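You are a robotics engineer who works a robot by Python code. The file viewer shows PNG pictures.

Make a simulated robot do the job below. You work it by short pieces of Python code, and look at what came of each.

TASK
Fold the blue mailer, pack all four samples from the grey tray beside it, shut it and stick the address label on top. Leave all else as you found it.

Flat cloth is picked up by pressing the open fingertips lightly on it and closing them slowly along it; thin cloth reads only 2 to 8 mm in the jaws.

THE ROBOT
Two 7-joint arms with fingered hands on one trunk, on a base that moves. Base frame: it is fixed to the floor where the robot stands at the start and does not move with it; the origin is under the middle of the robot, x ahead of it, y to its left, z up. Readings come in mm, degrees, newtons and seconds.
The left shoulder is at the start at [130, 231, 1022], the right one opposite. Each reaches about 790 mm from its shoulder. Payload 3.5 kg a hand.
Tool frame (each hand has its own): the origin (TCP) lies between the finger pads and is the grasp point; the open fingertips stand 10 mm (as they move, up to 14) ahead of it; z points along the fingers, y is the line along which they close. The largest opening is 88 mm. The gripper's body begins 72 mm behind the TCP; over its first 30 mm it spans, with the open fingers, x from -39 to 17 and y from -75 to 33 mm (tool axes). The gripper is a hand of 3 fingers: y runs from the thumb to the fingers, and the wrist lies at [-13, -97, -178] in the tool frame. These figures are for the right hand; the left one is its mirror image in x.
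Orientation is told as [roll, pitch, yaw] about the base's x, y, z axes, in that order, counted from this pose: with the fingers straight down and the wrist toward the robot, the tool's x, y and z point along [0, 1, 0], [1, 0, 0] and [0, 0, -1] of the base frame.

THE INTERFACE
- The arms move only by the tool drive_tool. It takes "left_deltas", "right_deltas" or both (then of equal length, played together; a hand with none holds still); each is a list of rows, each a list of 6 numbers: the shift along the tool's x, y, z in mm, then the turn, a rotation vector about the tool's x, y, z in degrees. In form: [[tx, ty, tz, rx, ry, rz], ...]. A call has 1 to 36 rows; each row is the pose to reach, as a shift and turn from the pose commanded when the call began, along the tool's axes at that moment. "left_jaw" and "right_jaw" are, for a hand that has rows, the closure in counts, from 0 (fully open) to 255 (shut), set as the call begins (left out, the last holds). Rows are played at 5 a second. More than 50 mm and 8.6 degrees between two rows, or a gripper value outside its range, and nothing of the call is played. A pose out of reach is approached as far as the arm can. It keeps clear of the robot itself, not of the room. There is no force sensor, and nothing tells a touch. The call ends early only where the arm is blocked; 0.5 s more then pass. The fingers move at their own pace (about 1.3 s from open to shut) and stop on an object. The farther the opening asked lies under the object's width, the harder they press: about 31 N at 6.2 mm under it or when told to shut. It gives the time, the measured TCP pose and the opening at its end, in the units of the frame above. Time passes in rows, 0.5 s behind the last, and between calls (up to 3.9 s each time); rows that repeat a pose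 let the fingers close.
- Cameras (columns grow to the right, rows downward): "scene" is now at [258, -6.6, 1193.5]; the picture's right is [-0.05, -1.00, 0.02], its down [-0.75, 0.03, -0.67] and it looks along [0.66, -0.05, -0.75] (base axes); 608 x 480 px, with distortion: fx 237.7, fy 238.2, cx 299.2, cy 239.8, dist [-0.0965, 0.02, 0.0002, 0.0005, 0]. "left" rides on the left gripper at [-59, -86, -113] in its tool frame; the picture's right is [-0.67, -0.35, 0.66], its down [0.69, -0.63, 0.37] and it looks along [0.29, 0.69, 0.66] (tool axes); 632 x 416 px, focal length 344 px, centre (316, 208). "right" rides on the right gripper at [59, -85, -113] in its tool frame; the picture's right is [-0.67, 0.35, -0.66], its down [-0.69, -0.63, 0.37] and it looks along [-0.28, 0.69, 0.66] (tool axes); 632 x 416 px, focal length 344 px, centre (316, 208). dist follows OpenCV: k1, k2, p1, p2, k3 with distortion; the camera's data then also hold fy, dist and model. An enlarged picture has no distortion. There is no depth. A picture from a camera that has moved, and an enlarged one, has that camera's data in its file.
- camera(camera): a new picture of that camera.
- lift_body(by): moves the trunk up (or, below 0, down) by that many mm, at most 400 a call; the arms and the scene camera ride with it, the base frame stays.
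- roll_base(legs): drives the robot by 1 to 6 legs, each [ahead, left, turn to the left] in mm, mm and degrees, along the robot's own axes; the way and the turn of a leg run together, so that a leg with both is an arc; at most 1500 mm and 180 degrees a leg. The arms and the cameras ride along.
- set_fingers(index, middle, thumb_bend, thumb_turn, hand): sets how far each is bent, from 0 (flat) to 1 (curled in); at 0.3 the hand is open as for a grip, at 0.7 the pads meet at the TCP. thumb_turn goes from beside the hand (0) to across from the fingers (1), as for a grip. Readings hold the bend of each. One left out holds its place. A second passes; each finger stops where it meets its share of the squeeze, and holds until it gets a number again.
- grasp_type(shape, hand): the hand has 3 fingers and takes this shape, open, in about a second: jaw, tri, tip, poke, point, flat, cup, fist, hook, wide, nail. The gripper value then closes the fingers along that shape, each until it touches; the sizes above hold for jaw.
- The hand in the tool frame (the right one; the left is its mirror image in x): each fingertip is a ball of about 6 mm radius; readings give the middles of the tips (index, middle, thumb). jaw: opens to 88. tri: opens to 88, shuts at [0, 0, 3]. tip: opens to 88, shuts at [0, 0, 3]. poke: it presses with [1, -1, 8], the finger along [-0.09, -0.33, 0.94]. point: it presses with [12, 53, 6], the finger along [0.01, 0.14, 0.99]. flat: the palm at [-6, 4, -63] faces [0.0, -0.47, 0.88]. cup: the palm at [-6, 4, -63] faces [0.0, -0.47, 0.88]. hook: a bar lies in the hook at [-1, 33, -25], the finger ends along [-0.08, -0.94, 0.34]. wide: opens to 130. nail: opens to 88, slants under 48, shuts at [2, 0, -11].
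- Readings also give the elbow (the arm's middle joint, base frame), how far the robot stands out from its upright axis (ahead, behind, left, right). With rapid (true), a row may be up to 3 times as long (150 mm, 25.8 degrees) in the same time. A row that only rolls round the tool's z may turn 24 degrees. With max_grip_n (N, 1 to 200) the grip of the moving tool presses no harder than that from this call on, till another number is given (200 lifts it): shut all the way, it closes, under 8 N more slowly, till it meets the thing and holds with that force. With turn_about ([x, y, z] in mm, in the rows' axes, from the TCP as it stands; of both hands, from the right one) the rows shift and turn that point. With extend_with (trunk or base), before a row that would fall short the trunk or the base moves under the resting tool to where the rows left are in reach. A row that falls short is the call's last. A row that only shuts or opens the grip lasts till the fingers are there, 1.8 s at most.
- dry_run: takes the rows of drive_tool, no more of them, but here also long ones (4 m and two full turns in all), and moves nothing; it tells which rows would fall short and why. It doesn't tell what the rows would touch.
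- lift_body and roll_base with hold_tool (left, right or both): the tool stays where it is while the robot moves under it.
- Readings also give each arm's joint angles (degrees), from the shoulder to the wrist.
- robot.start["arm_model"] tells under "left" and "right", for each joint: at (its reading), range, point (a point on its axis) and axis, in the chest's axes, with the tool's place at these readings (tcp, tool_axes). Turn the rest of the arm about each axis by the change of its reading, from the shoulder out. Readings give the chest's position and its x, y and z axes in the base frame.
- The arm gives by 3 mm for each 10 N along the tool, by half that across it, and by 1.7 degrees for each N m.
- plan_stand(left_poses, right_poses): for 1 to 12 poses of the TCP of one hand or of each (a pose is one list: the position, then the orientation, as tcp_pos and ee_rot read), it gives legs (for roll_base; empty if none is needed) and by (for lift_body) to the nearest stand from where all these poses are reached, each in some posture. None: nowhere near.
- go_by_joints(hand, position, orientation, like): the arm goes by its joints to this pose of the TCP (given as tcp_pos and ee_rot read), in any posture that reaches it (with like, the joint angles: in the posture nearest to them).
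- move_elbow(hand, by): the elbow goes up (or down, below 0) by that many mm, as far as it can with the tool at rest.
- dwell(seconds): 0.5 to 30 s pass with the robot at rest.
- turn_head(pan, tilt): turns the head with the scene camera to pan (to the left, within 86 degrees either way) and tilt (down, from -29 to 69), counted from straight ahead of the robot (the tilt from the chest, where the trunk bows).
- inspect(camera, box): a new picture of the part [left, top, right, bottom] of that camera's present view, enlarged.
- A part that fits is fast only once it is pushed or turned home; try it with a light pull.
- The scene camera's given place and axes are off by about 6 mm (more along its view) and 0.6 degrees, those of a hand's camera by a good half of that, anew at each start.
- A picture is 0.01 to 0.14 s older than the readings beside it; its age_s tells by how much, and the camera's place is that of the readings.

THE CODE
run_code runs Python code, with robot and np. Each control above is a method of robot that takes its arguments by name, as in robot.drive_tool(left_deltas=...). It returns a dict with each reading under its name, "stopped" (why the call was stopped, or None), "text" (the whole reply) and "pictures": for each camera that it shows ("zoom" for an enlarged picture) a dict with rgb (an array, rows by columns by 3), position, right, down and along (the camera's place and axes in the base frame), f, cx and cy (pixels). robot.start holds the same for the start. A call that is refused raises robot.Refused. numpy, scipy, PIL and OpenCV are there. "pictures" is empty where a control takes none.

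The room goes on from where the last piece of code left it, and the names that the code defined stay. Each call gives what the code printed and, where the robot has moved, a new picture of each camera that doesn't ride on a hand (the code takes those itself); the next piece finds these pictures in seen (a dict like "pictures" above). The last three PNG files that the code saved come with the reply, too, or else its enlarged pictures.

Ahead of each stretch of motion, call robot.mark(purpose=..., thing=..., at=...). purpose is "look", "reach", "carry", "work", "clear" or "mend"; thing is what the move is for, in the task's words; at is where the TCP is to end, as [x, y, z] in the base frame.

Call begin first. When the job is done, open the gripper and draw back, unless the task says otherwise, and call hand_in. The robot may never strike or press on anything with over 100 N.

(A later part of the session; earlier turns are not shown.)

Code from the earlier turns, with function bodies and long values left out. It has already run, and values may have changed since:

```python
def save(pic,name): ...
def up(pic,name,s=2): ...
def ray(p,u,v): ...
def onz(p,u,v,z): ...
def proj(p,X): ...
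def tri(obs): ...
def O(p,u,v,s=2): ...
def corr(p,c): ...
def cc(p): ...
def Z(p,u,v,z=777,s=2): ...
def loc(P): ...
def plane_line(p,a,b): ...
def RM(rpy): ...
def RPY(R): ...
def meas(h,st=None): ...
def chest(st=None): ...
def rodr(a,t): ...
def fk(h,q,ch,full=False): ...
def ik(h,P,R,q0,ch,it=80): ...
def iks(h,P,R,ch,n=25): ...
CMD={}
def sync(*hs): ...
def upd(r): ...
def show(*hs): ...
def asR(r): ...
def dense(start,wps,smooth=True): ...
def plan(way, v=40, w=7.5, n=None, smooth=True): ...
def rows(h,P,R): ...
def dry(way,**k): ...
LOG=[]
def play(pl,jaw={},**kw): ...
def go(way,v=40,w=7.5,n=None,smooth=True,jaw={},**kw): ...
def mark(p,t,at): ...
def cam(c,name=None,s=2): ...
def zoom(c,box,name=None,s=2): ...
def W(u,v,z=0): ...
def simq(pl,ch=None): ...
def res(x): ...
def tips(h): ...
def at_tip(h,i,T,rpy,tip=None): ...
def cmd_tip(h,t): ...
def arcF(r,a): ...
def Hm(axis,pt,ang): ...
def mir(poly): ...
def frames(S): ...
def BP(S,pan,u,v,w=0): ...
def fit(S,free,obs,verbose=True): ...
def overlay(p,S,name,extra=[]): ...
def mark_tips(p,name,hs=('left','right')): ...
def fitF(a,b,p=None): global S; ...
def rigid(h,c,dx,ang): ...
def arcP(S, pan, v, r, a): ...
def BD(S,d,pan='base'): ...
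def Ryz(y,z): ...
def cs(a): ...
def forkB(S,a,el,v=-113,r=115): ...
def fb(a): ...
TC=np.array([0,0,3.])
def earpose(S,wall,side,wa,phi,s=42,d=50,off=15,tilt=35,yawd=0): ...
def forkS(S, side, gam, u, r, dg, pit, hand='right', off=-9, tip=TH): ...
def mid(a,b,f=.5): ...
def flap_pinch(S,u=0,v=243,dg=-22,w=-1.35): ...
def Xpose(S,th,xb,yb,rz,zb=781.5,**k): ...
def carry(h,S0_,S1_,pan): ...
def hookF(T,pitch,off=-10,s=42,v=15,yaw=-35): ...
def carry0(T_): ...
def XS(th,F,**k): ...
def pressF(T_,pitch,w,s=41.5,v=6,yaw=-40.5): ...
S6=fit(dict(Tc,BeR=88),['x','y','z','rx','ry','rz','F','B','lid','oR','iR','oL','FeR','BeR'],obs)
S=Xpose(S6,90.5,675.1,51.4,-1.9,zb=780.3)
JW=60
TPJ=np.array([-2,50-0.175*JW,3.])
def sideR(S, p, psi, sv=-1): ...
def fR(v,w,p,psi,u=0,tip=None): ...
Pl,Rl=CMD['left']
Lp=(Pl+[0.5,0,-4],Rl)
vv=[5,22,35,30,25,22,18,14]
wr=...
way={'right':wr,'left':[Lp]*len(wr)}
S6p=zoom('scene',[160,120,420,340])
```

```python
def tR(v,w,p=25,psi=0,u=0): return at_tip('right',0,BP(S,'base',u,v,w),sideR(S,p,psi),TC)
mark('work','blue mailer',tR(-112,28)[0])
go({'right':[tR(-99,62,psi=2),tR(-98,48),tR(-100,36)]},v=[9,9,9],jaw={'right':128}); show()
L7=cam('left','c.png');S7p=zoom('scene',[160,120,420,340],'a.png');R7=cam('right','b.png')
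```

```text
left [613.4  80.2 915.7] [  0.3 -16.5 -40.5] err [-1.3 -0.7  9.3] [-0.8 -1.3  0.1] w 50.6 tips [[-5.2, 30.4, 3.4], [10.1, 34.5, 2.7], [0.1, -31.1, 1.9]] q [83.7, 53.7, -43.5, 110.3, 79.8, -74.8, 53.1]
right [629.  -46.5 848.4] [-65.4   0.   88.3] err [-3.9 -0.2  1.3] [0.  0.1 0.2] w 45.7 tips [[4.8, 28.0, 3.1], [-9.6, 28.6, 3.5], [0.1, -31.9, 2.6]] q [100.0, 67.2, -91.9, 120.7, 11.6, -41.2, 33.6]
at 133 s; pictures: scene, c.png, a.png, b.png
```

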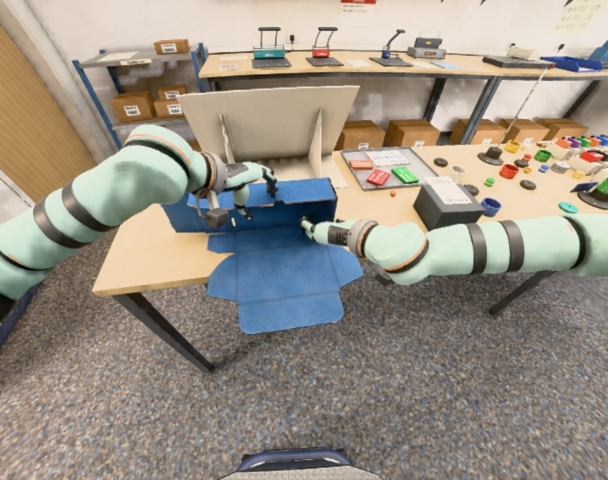

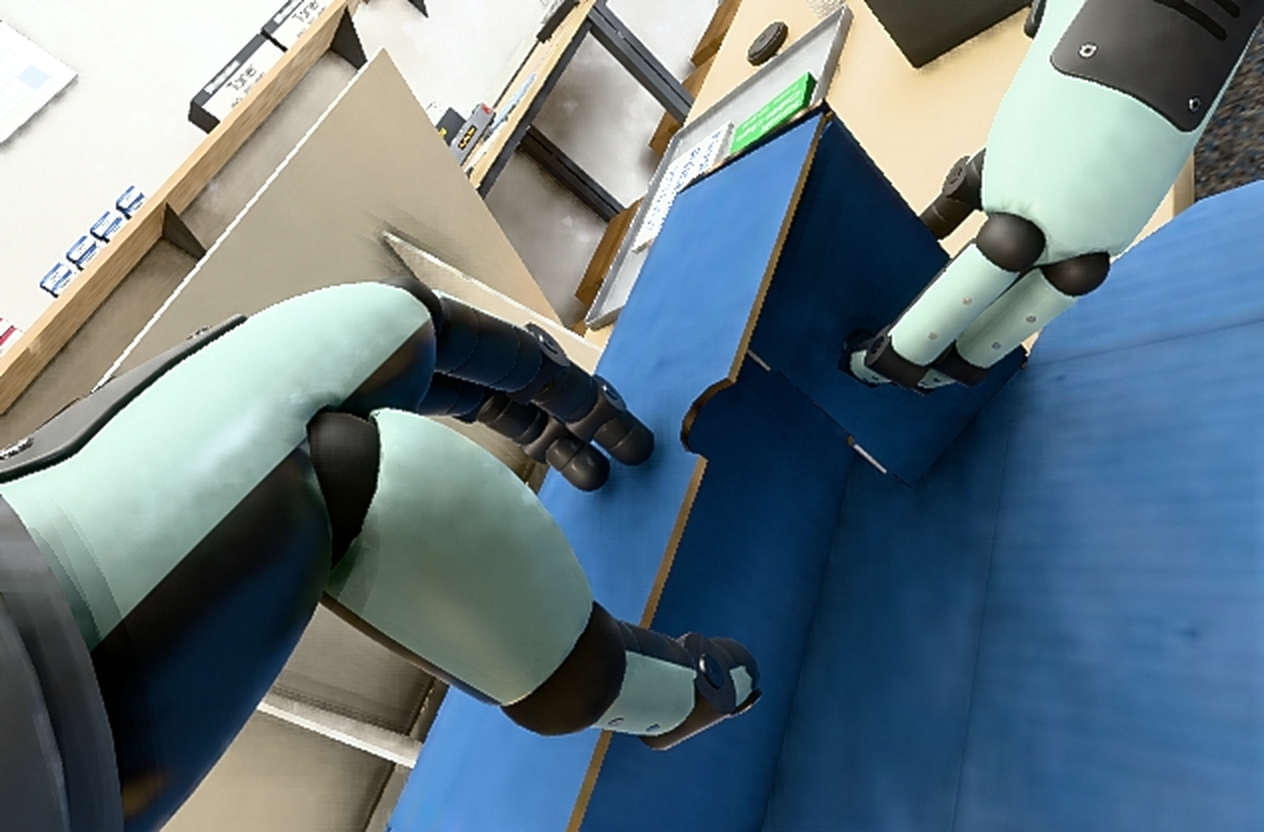

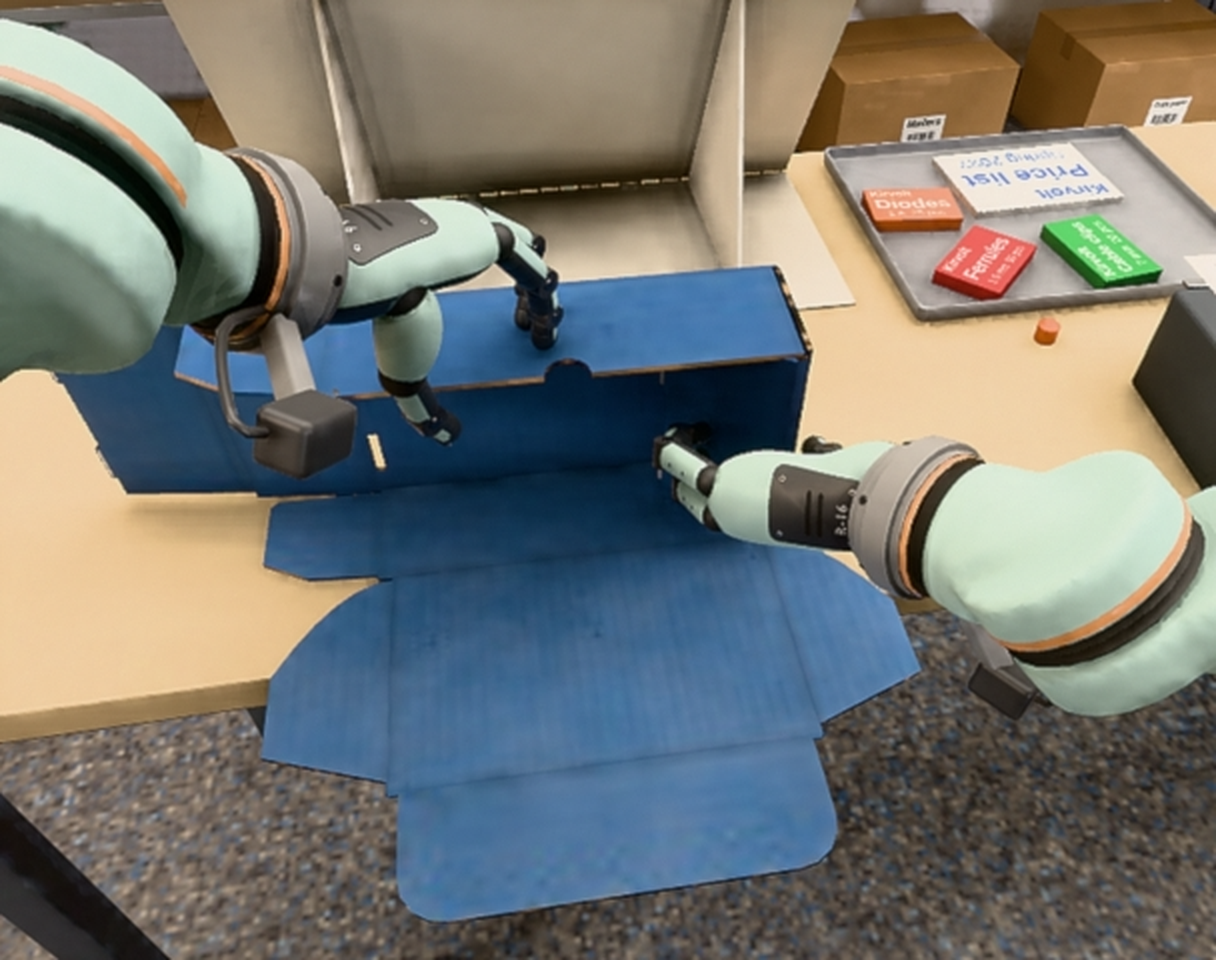

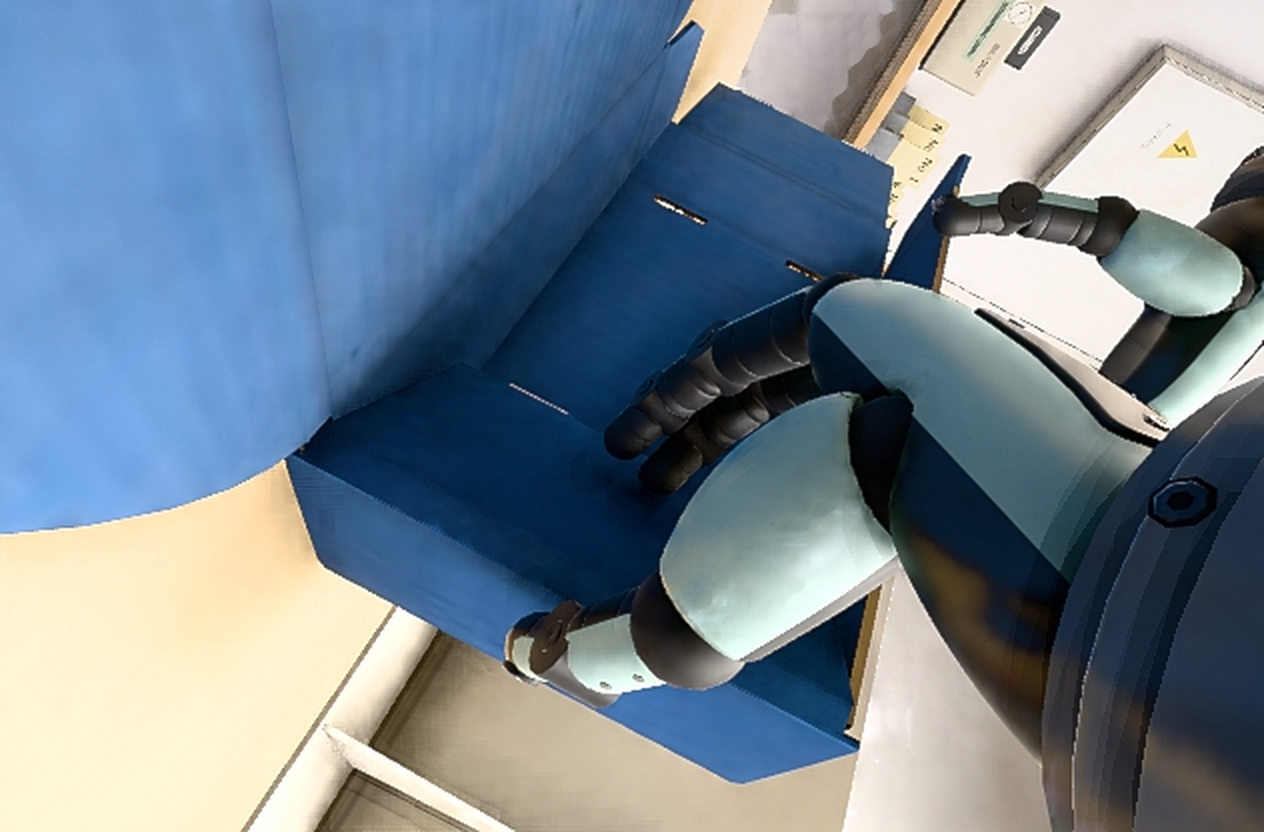

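```python
obs=[(('lid',-266.3,-103.2),S7p,822,730),(('lid',-266.3,103.2),S7p,386,788),(('dR',-238.3,-161.6),S7p,919,669),(('BeL',-117,173.3),S7p,264,563),(('iL',-61.3,255.4),S7p,127,493),(('F',134.8,-111),S7p,803,358),(('F',134.8,-11),S7p,591,376),(('F',134.8,-111),L7,826,118),(('F',134.8,11),L7,704,460),(('iL',-61.3,255.4),R7,720,84),(('iR',-61.3,-255.4,-2.7),R7,462,364),(('iR',-61.3,-255.4,-2.7),L7,910,486),(('oR',-68,-183,-2.7),R7,286,458),(('oR',68,-183,-2.7),R7,858,745),(('oR',68,-115.2,-2.7),R7,741,783),(('oR',-68,-115.2,-2.7),R7,321,565)]
S7=fit(dict(S,rz=5,oR=90,bR=60,iR=60),['x','y','z','rx','ry','F','B','oR','iR','oL'],obs)
overlay(S7p,S7,'a.png');overlay(R7,S7,'b.png')
print(BP(S7,'base',-66.5,0),BP(S7,'base',-66.5,115),BP(S7,'base',-66.5,-115))
def loc(S,p,pan='base'): return (np.linalg.inv(frames(S)[pan])@np.r_[p,1])[:3].round(1)
for t in tips('right'): print(loc(S7,t),loc(S7,t,'iR'))
zl=zoom('left',[370,30,560,210],'c.png')
```

```text
{'x': 682.0, 'y': 54.1, 'z': 847.0, 'rz': 5.0, 'ry': -91.9, 'rx': 1.0, 'F': 89.5, 'B': 93.5, 'FeL': -5.0, 'FeR': 88.2, 'lid': 0.5, 'dR': 1.3, 'BeR': 88.7, 'BeL': 0.0, 'dL': -7.2, 'oR': 90.2, 'bR': 60.0, 'iR': 65.9, 'oL': -5.5} res [1. 5. 2. 3. 3. 2. 2. 3. 1. 2. 1. 2. 7. 5. 5. 3.]
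[684.1  54.3 781.2] [672.2 167.5 781.1] [696.1 -58.9 781.3]
[ -2.4 -67.6  59.4] [  -2.4 -229.8  -15.6]
[ 10.4 -67.8  52.5] [  10.4 -233.7   -9.9]
[   2.3 -127.7   65.8] [   2.3 -177.4   14.6]
at 133 s; pictures: a.png, b.png, c.png
```

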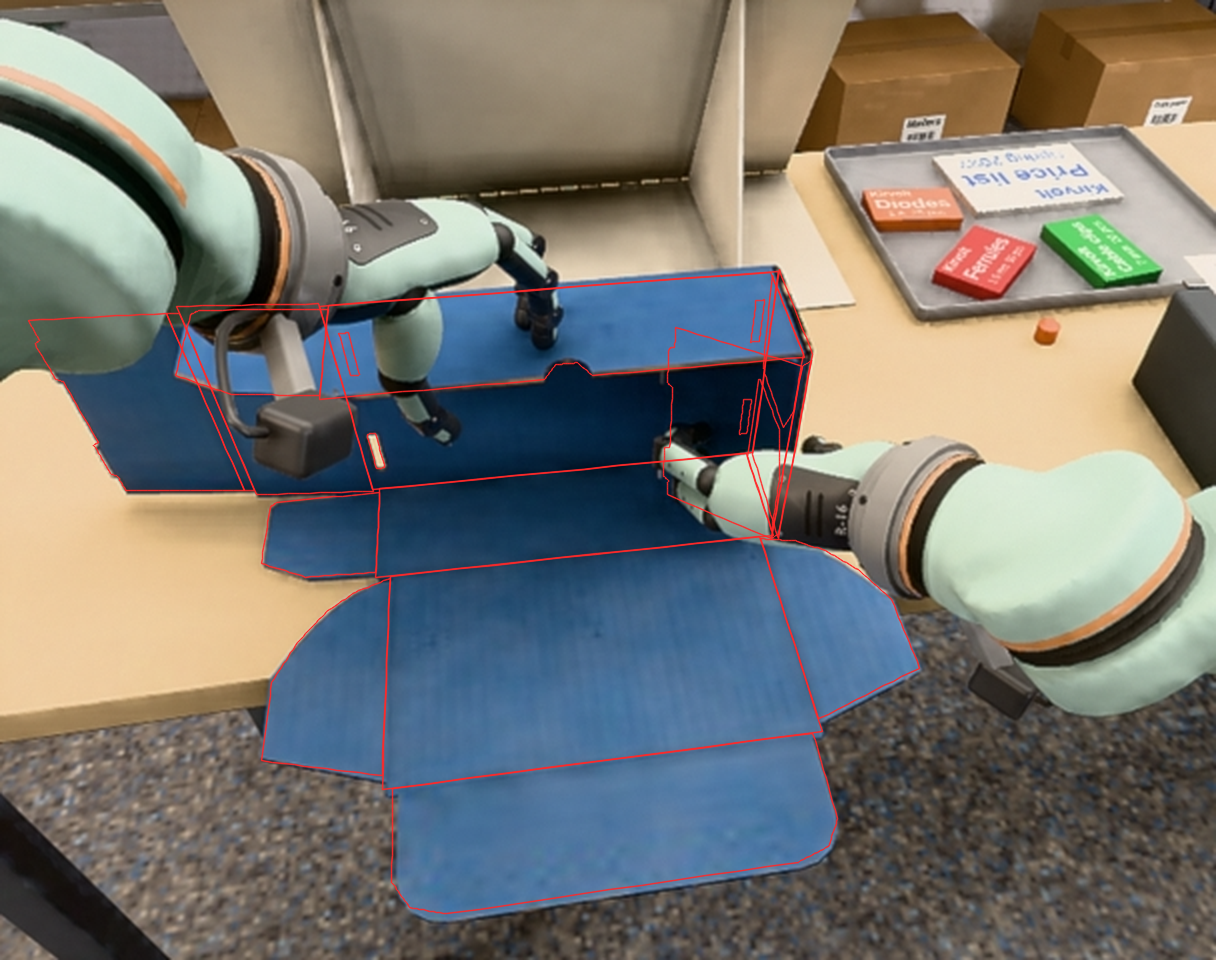

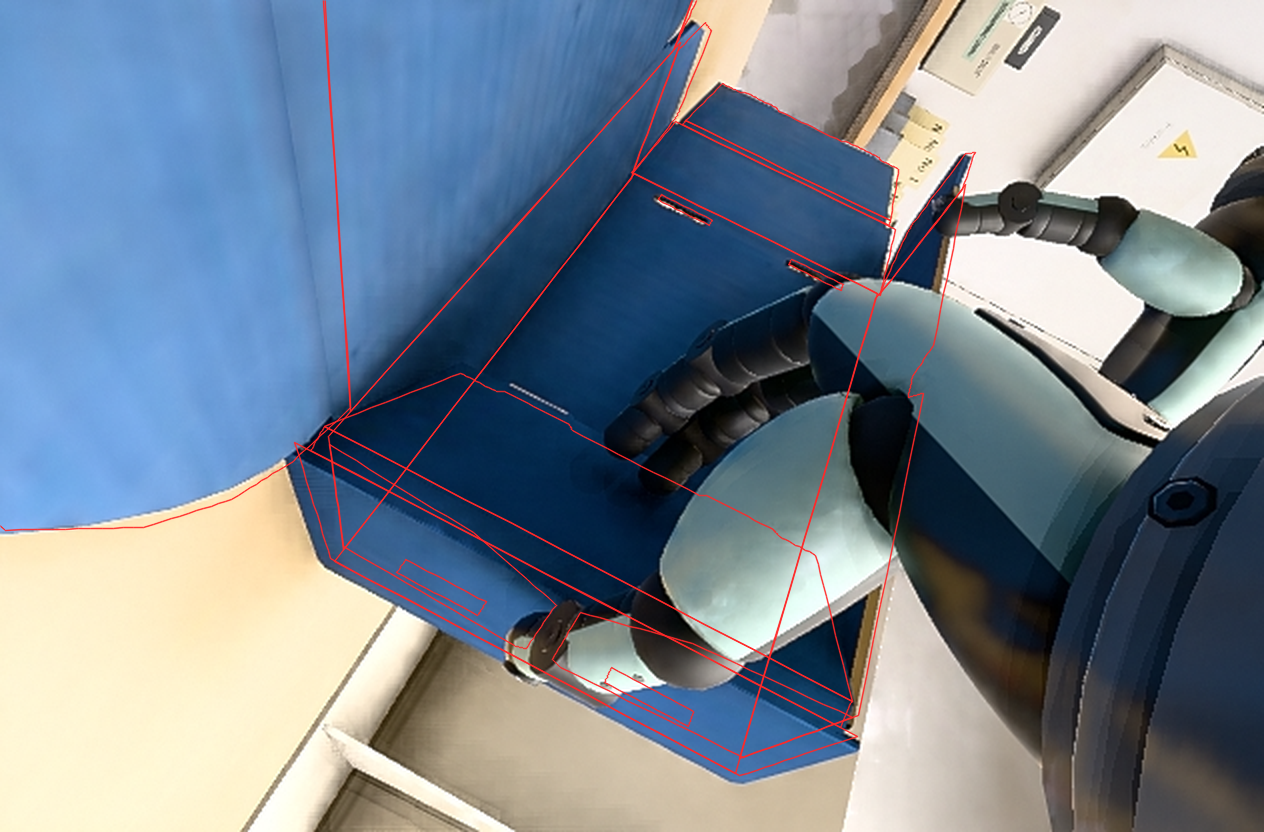

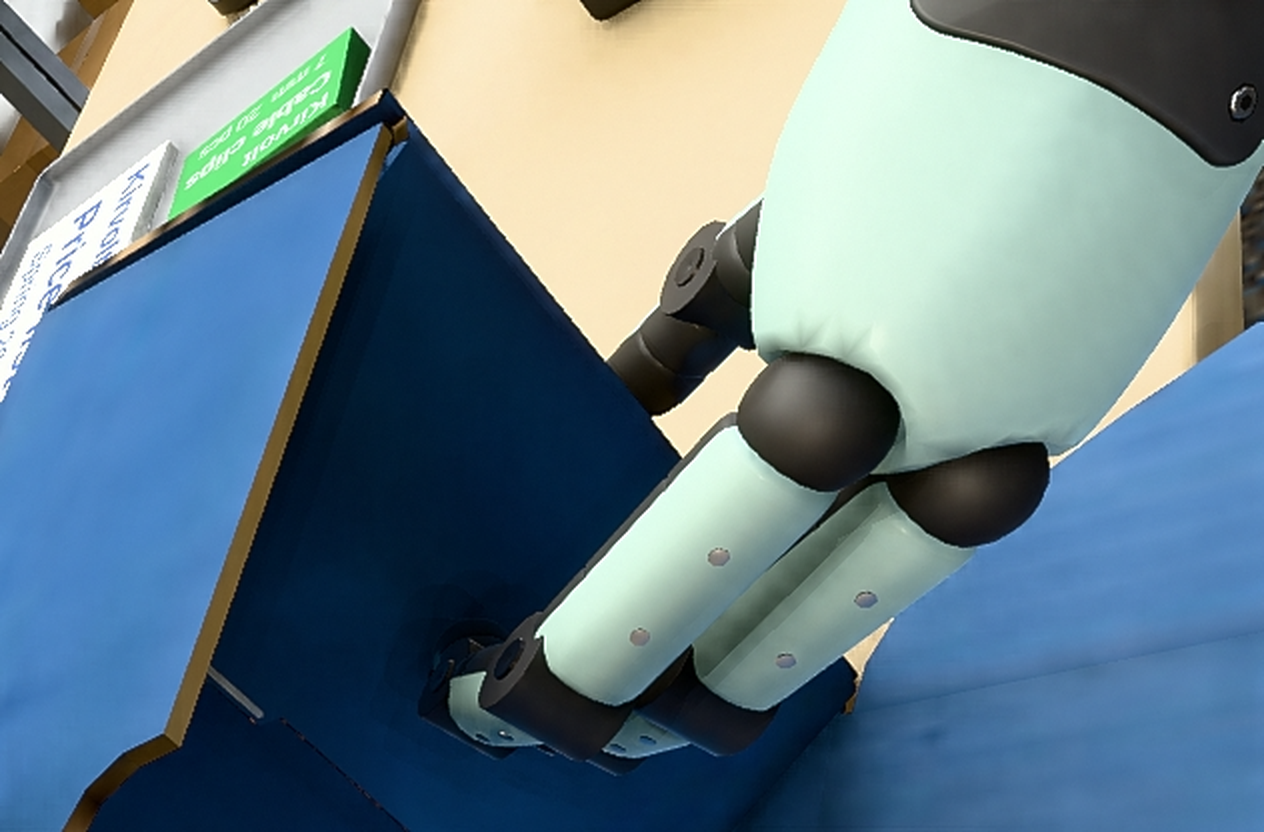

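```python
S=S7
def gap(j): return 60+(128-j)*0.35
def thR(v,w,psi,j,u=2,p=25): return at_tip('right',2,BP(S,'base',u,v,w),sideR(S,p,psi),np.array([0,-gap(j)/2-1.5,2.6]))
def fiR(v,w,psi,j,u=4,p=25): return at_tip('right',0,BP(S,'base',u,v,w),sideR(S,p,psi),np.array([-2,gap(j)/2-1.5,3.2]))
print(loc(S,cmd_tip('right',[-2,28.5,3.2])))
w1=[fiR(-67,52,8,112),fiR(-68,52,26,112)]
print([loc(S,P+R@[0,-34.3,2.6]) for P,R in w1])
mark('work','blue mailer',thR(-125,24,0,240)[0])
go({'right':w1},v=12,w=7,jaw={'right':110})
go({'right':[thR(-125,24,22,160)]},v=5,w=7,jaw={'right':160}); show()
L8=cam('left','c.png');S8p=zoom('scene',[160,120,420,340],'a.png');R8=cam('right','b.png')
```

```text
[  2.2 -67.6  52.2]
[array([   2.4, -132.8,   44.2]), array([   2.4, -128.2,   24.2])]
left [613.1  78.4 916.7] [  0.4 -16.6 -40.7] err [-1.6 -2.5 10.3] [-0.7 -1.5 -0.1] w 48.5 tips [[-5.2, 30.4, 3.4], [9.0, 30.9, 2.8], [0.1, -31.1, 1.9]] q [83.8, 53.6, -43.5, 110.2, 79.8, -74.7, 52.9]
right [652.9 -50.5 849.8] [-66.7   0.6 118.1] err [-4.1 -0.8  0.8] [0.1 0.1 0.1] w 44.1 tips [[4.6, 29.2, 3.1], [-8.5, 32.9, 3.4], [0.0, -23.9, 3.1]] q [93.0, 69.0, -83.6, 99.8, -14.5, 17.7, 14.7]
at 135 s; pictures: scene, c.png, a.png, b.png
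```

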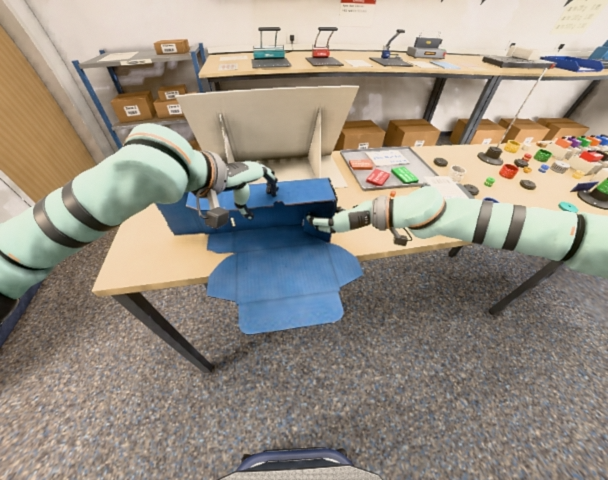

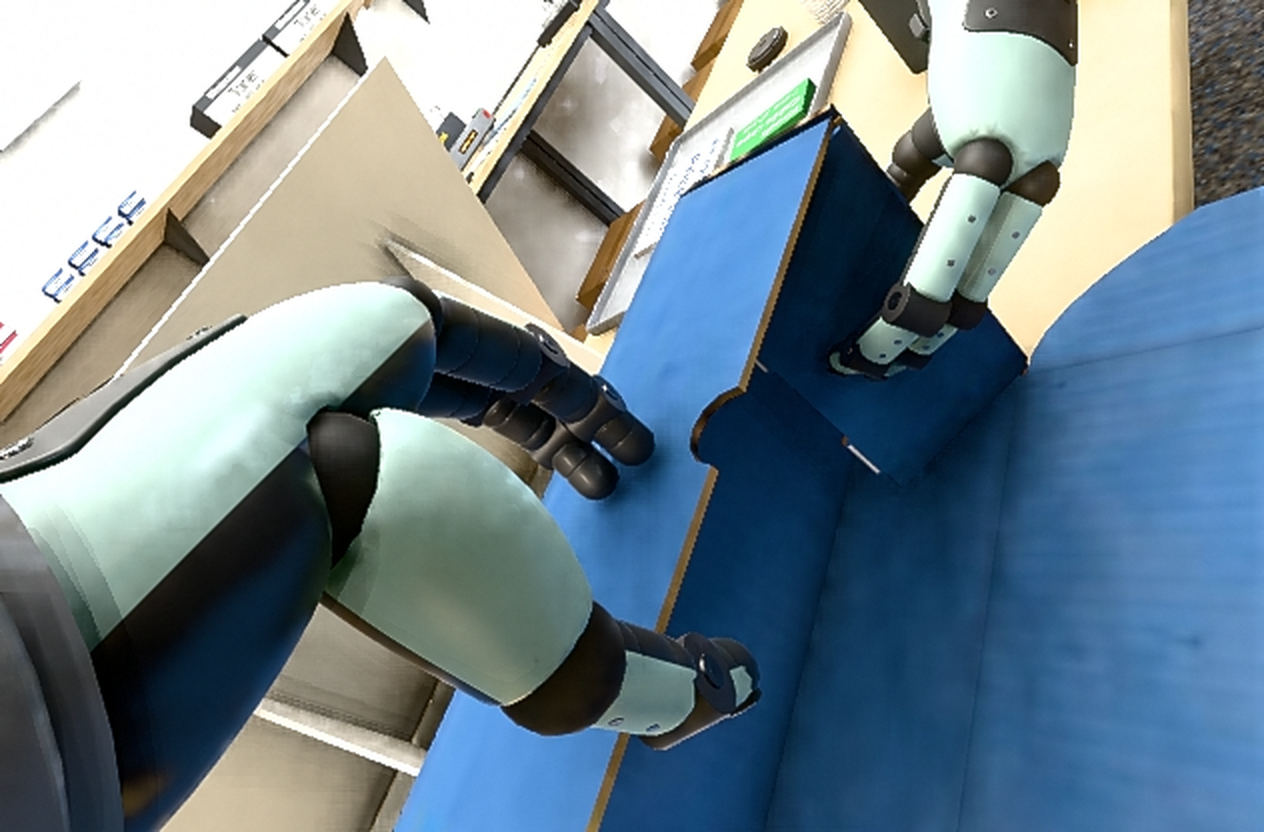

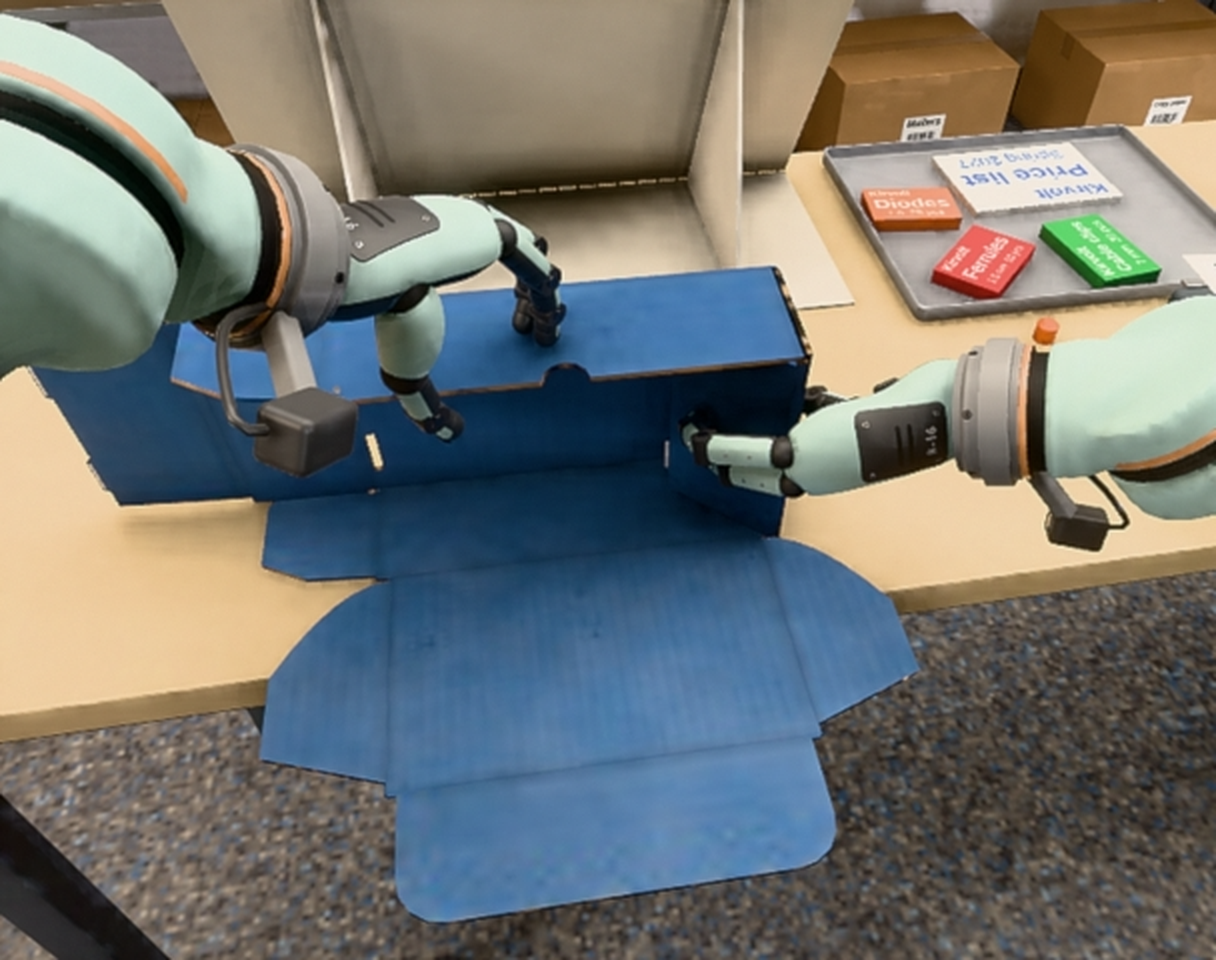

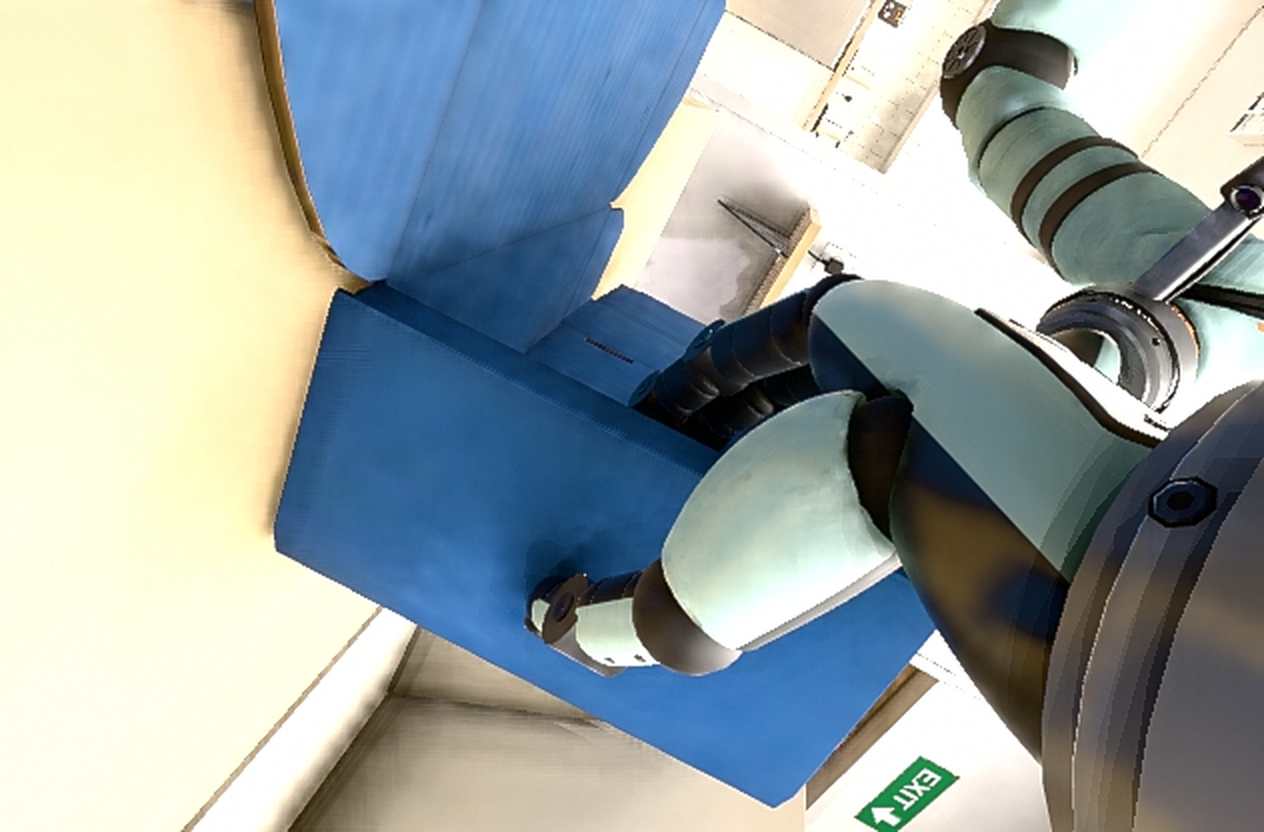

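```python
def tR(v,w,p=25,psi=0,u=2): return at_tip('right',0,BP(S,'base',u,v,w),sideR(S,p,psi),TC)
print(loc(S,cmd_tip('right',TC)))
go({'right':[tR(-107,27,psi=12),tR(-112,23,psi=2)]},v=5,w=6,jaw={'right':255}); show()
L8=cam('left','c.png');S8p=zoom('scene',[160,120,420,340],'a.png');R8=cam('right','b.png')
```

```text
[   1.8 -100.6   33.5]
left [612.9  77.9 916.4] [  0.4 -16.6 -40.8] err [-1.8 -3.  10. ] [-0.8 -1.5 -0.2] w 48.0 tips [[-5.2, 30.4, 3.4], [9.7, 29.4, 3.9], [0.1, -31.1, 1.9]] q [83.8, 53.5, -43.5, 110.2, 79.9, -74.7, 52.8]
right [664.  -60.9 849.6] [-66.8   0.1  98. ] err [-4.2 -2.   0.1] [-0.   0.1 -0. ] w 24.1 tips [[4.9, 14.7, 1.6], [-9.3, 19.8, 2.5], [0.5, -8.3, -0.6]] q [97.9, 69.1, -90.2, 109.3, -2.1, -15.7, 28.1]
at 137 s; pictures: scene, c.png, a.png, b.png
```

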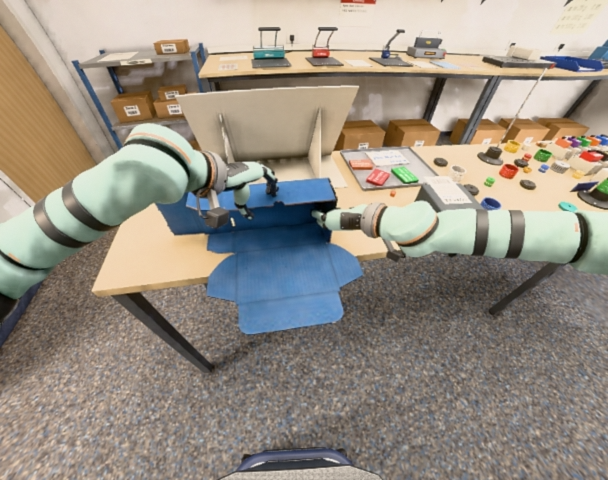

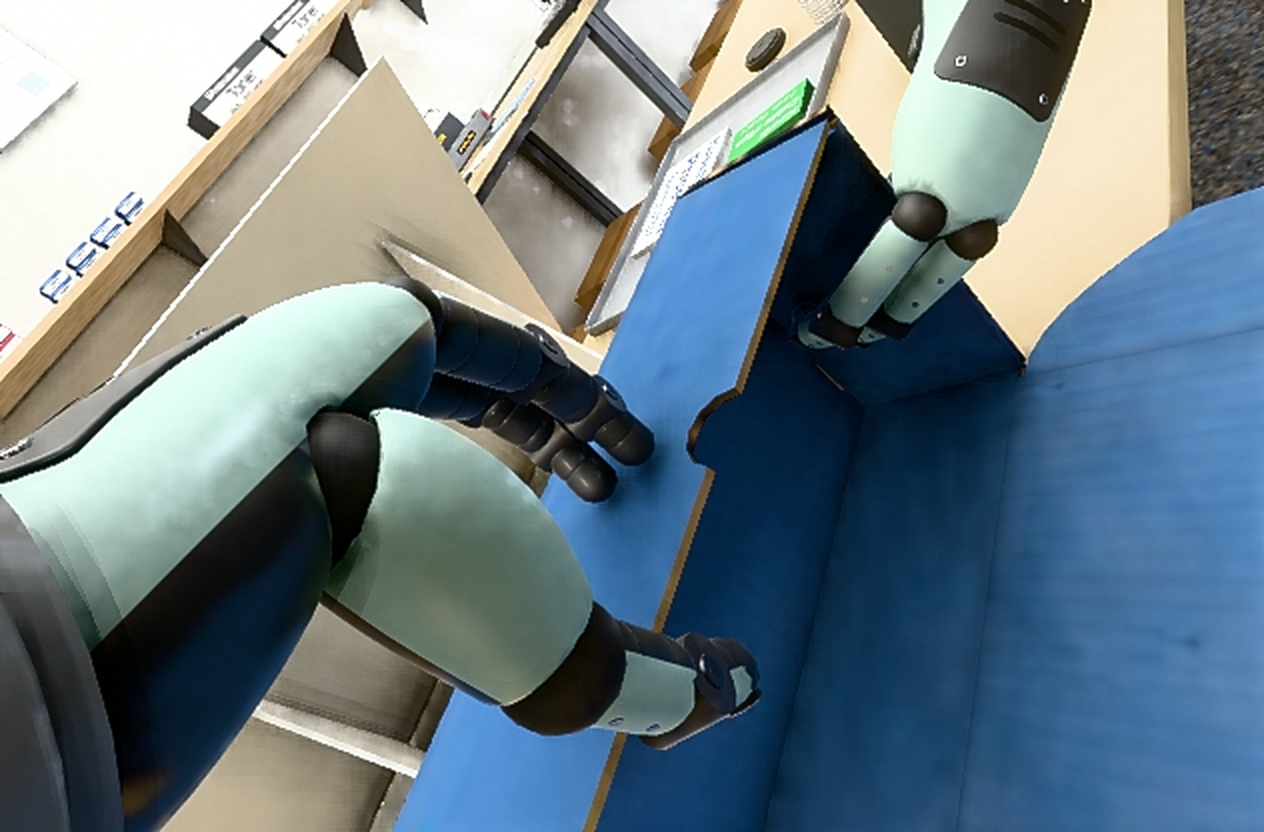

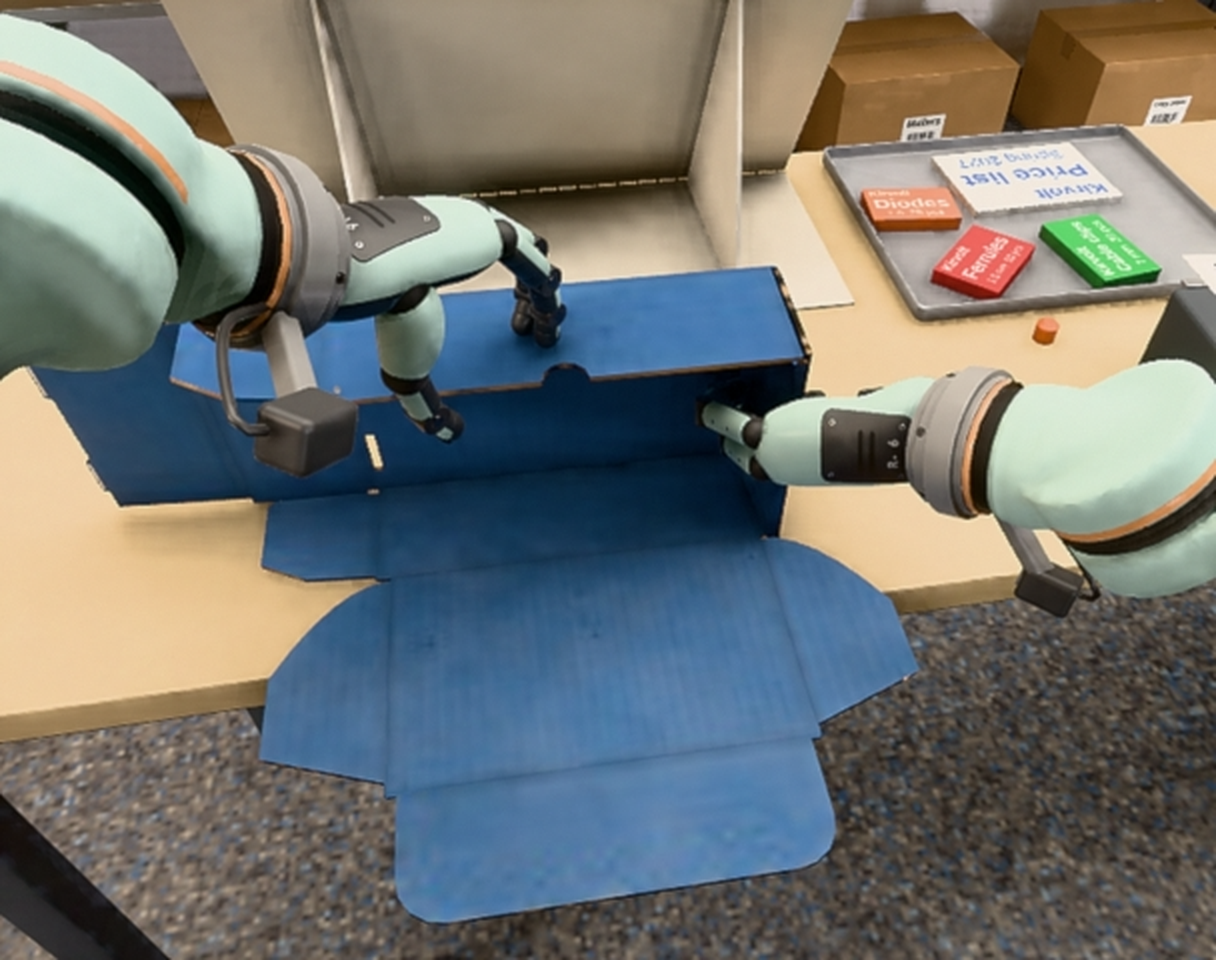

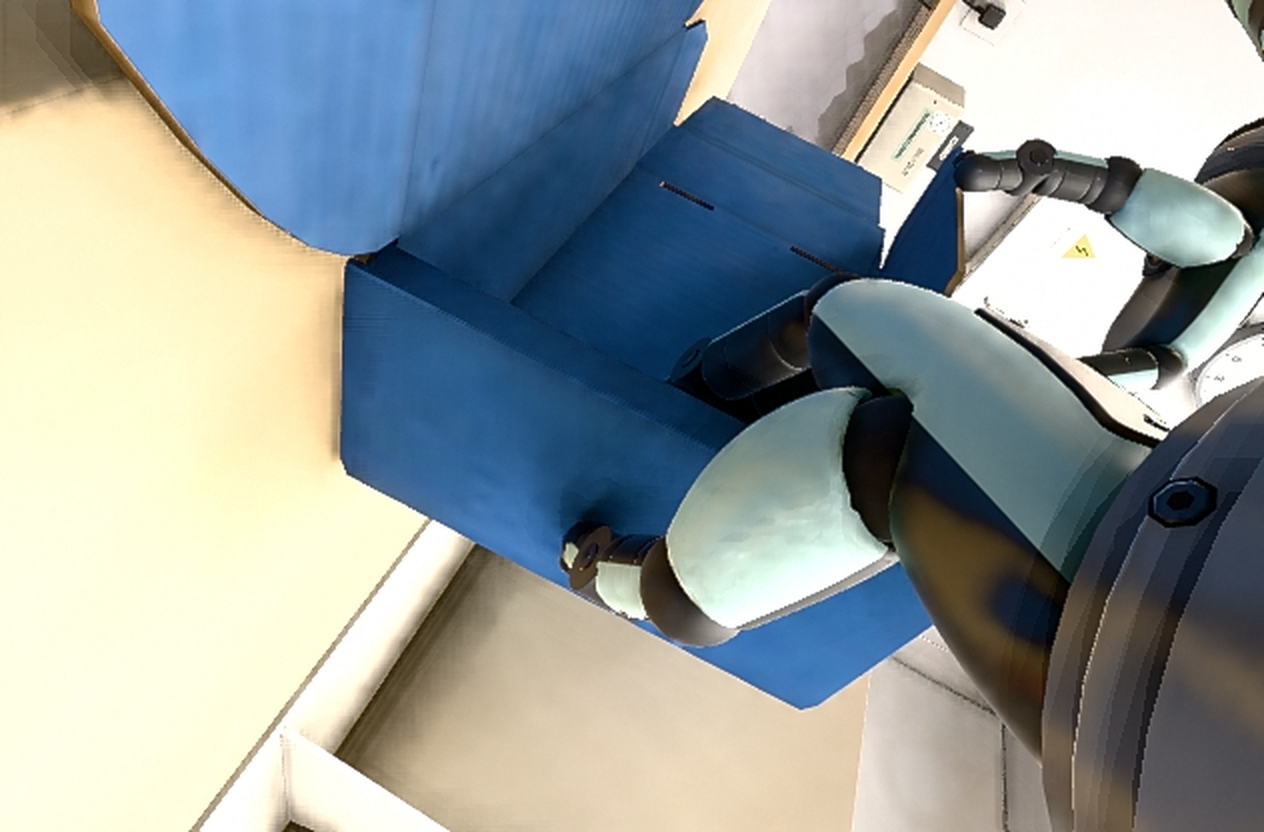

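```python
zl=zoom('left',[385,140,525,220],'a.png'); zs=zoom('scene',[300,175,350,240],'b.png'); zr=zoom('right',[150,100,290,190],'c.png')
for t in tips('right'): print(loc(S,t))
print(LOG[-1])
```

```text
[ -1.6 -98.8  31.3]
[ 11.  -93.4  24.6]
[   3.3 -122.    30.6]
clock: 136.7
left_tcp_pos: [612.9, 77.9, 916.4]
left_ee_rot: [0.4, -16.6, -40.8]
left_grip_width: 48.0
left_shape: jaw
left_bend: [0.48, 0.48, 0.49, 1.0]
left_fingertips: [[-5.2, 30.4, 3.4], [9.7, 29.4, 3.9], [0.1, -31.1, 1.9]]
left_joint angles: [83.8, 53.5, -43.5, 110.2, 79.9, -74.7, 52.8]
left_elbow: [395.4, 424.8, 962.7]
right_tcp_pos: [664.0, -60.9, 849.6]
right_ee_rot: [-66.8, 0.1, 98.0]
right_grip_width: 24.1
right_shape: jaw
right_bend: [0.63, 0.58, 0.63, 1.0]
right_fingertips: [[4.9, 14.7, 1.6], [-9.3, 19.8, 2.5], [0.5, -8.3, -0.6]]
right_joint angles: [97.9, 69.1, -90.2, 109.3, -2.1, -15.7, 28.1]
right_elbow: [366.5, -397.2, 1031.8]
right joints allow a turn about the tool's z of: [130.0, -50.0]
trunk travel left (down, up): [-100.0, 354.0]
robot x, y, heading: [10.9, 34.5, -0.1]
stands out: [668.0, 246.0, 462.0, 509.0]
chest position: [79.3, 32.5, 1010.3]
chest axes: [[0.9457, 0.0001, -0.3249], [0.0002, 1.0, 0.0009], [0.3249, -0.0009, 0.9457]]
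head pan, tilt: [-3.3, 29.2]
at 137 s; pictures: a.png, b.png, c.png
```

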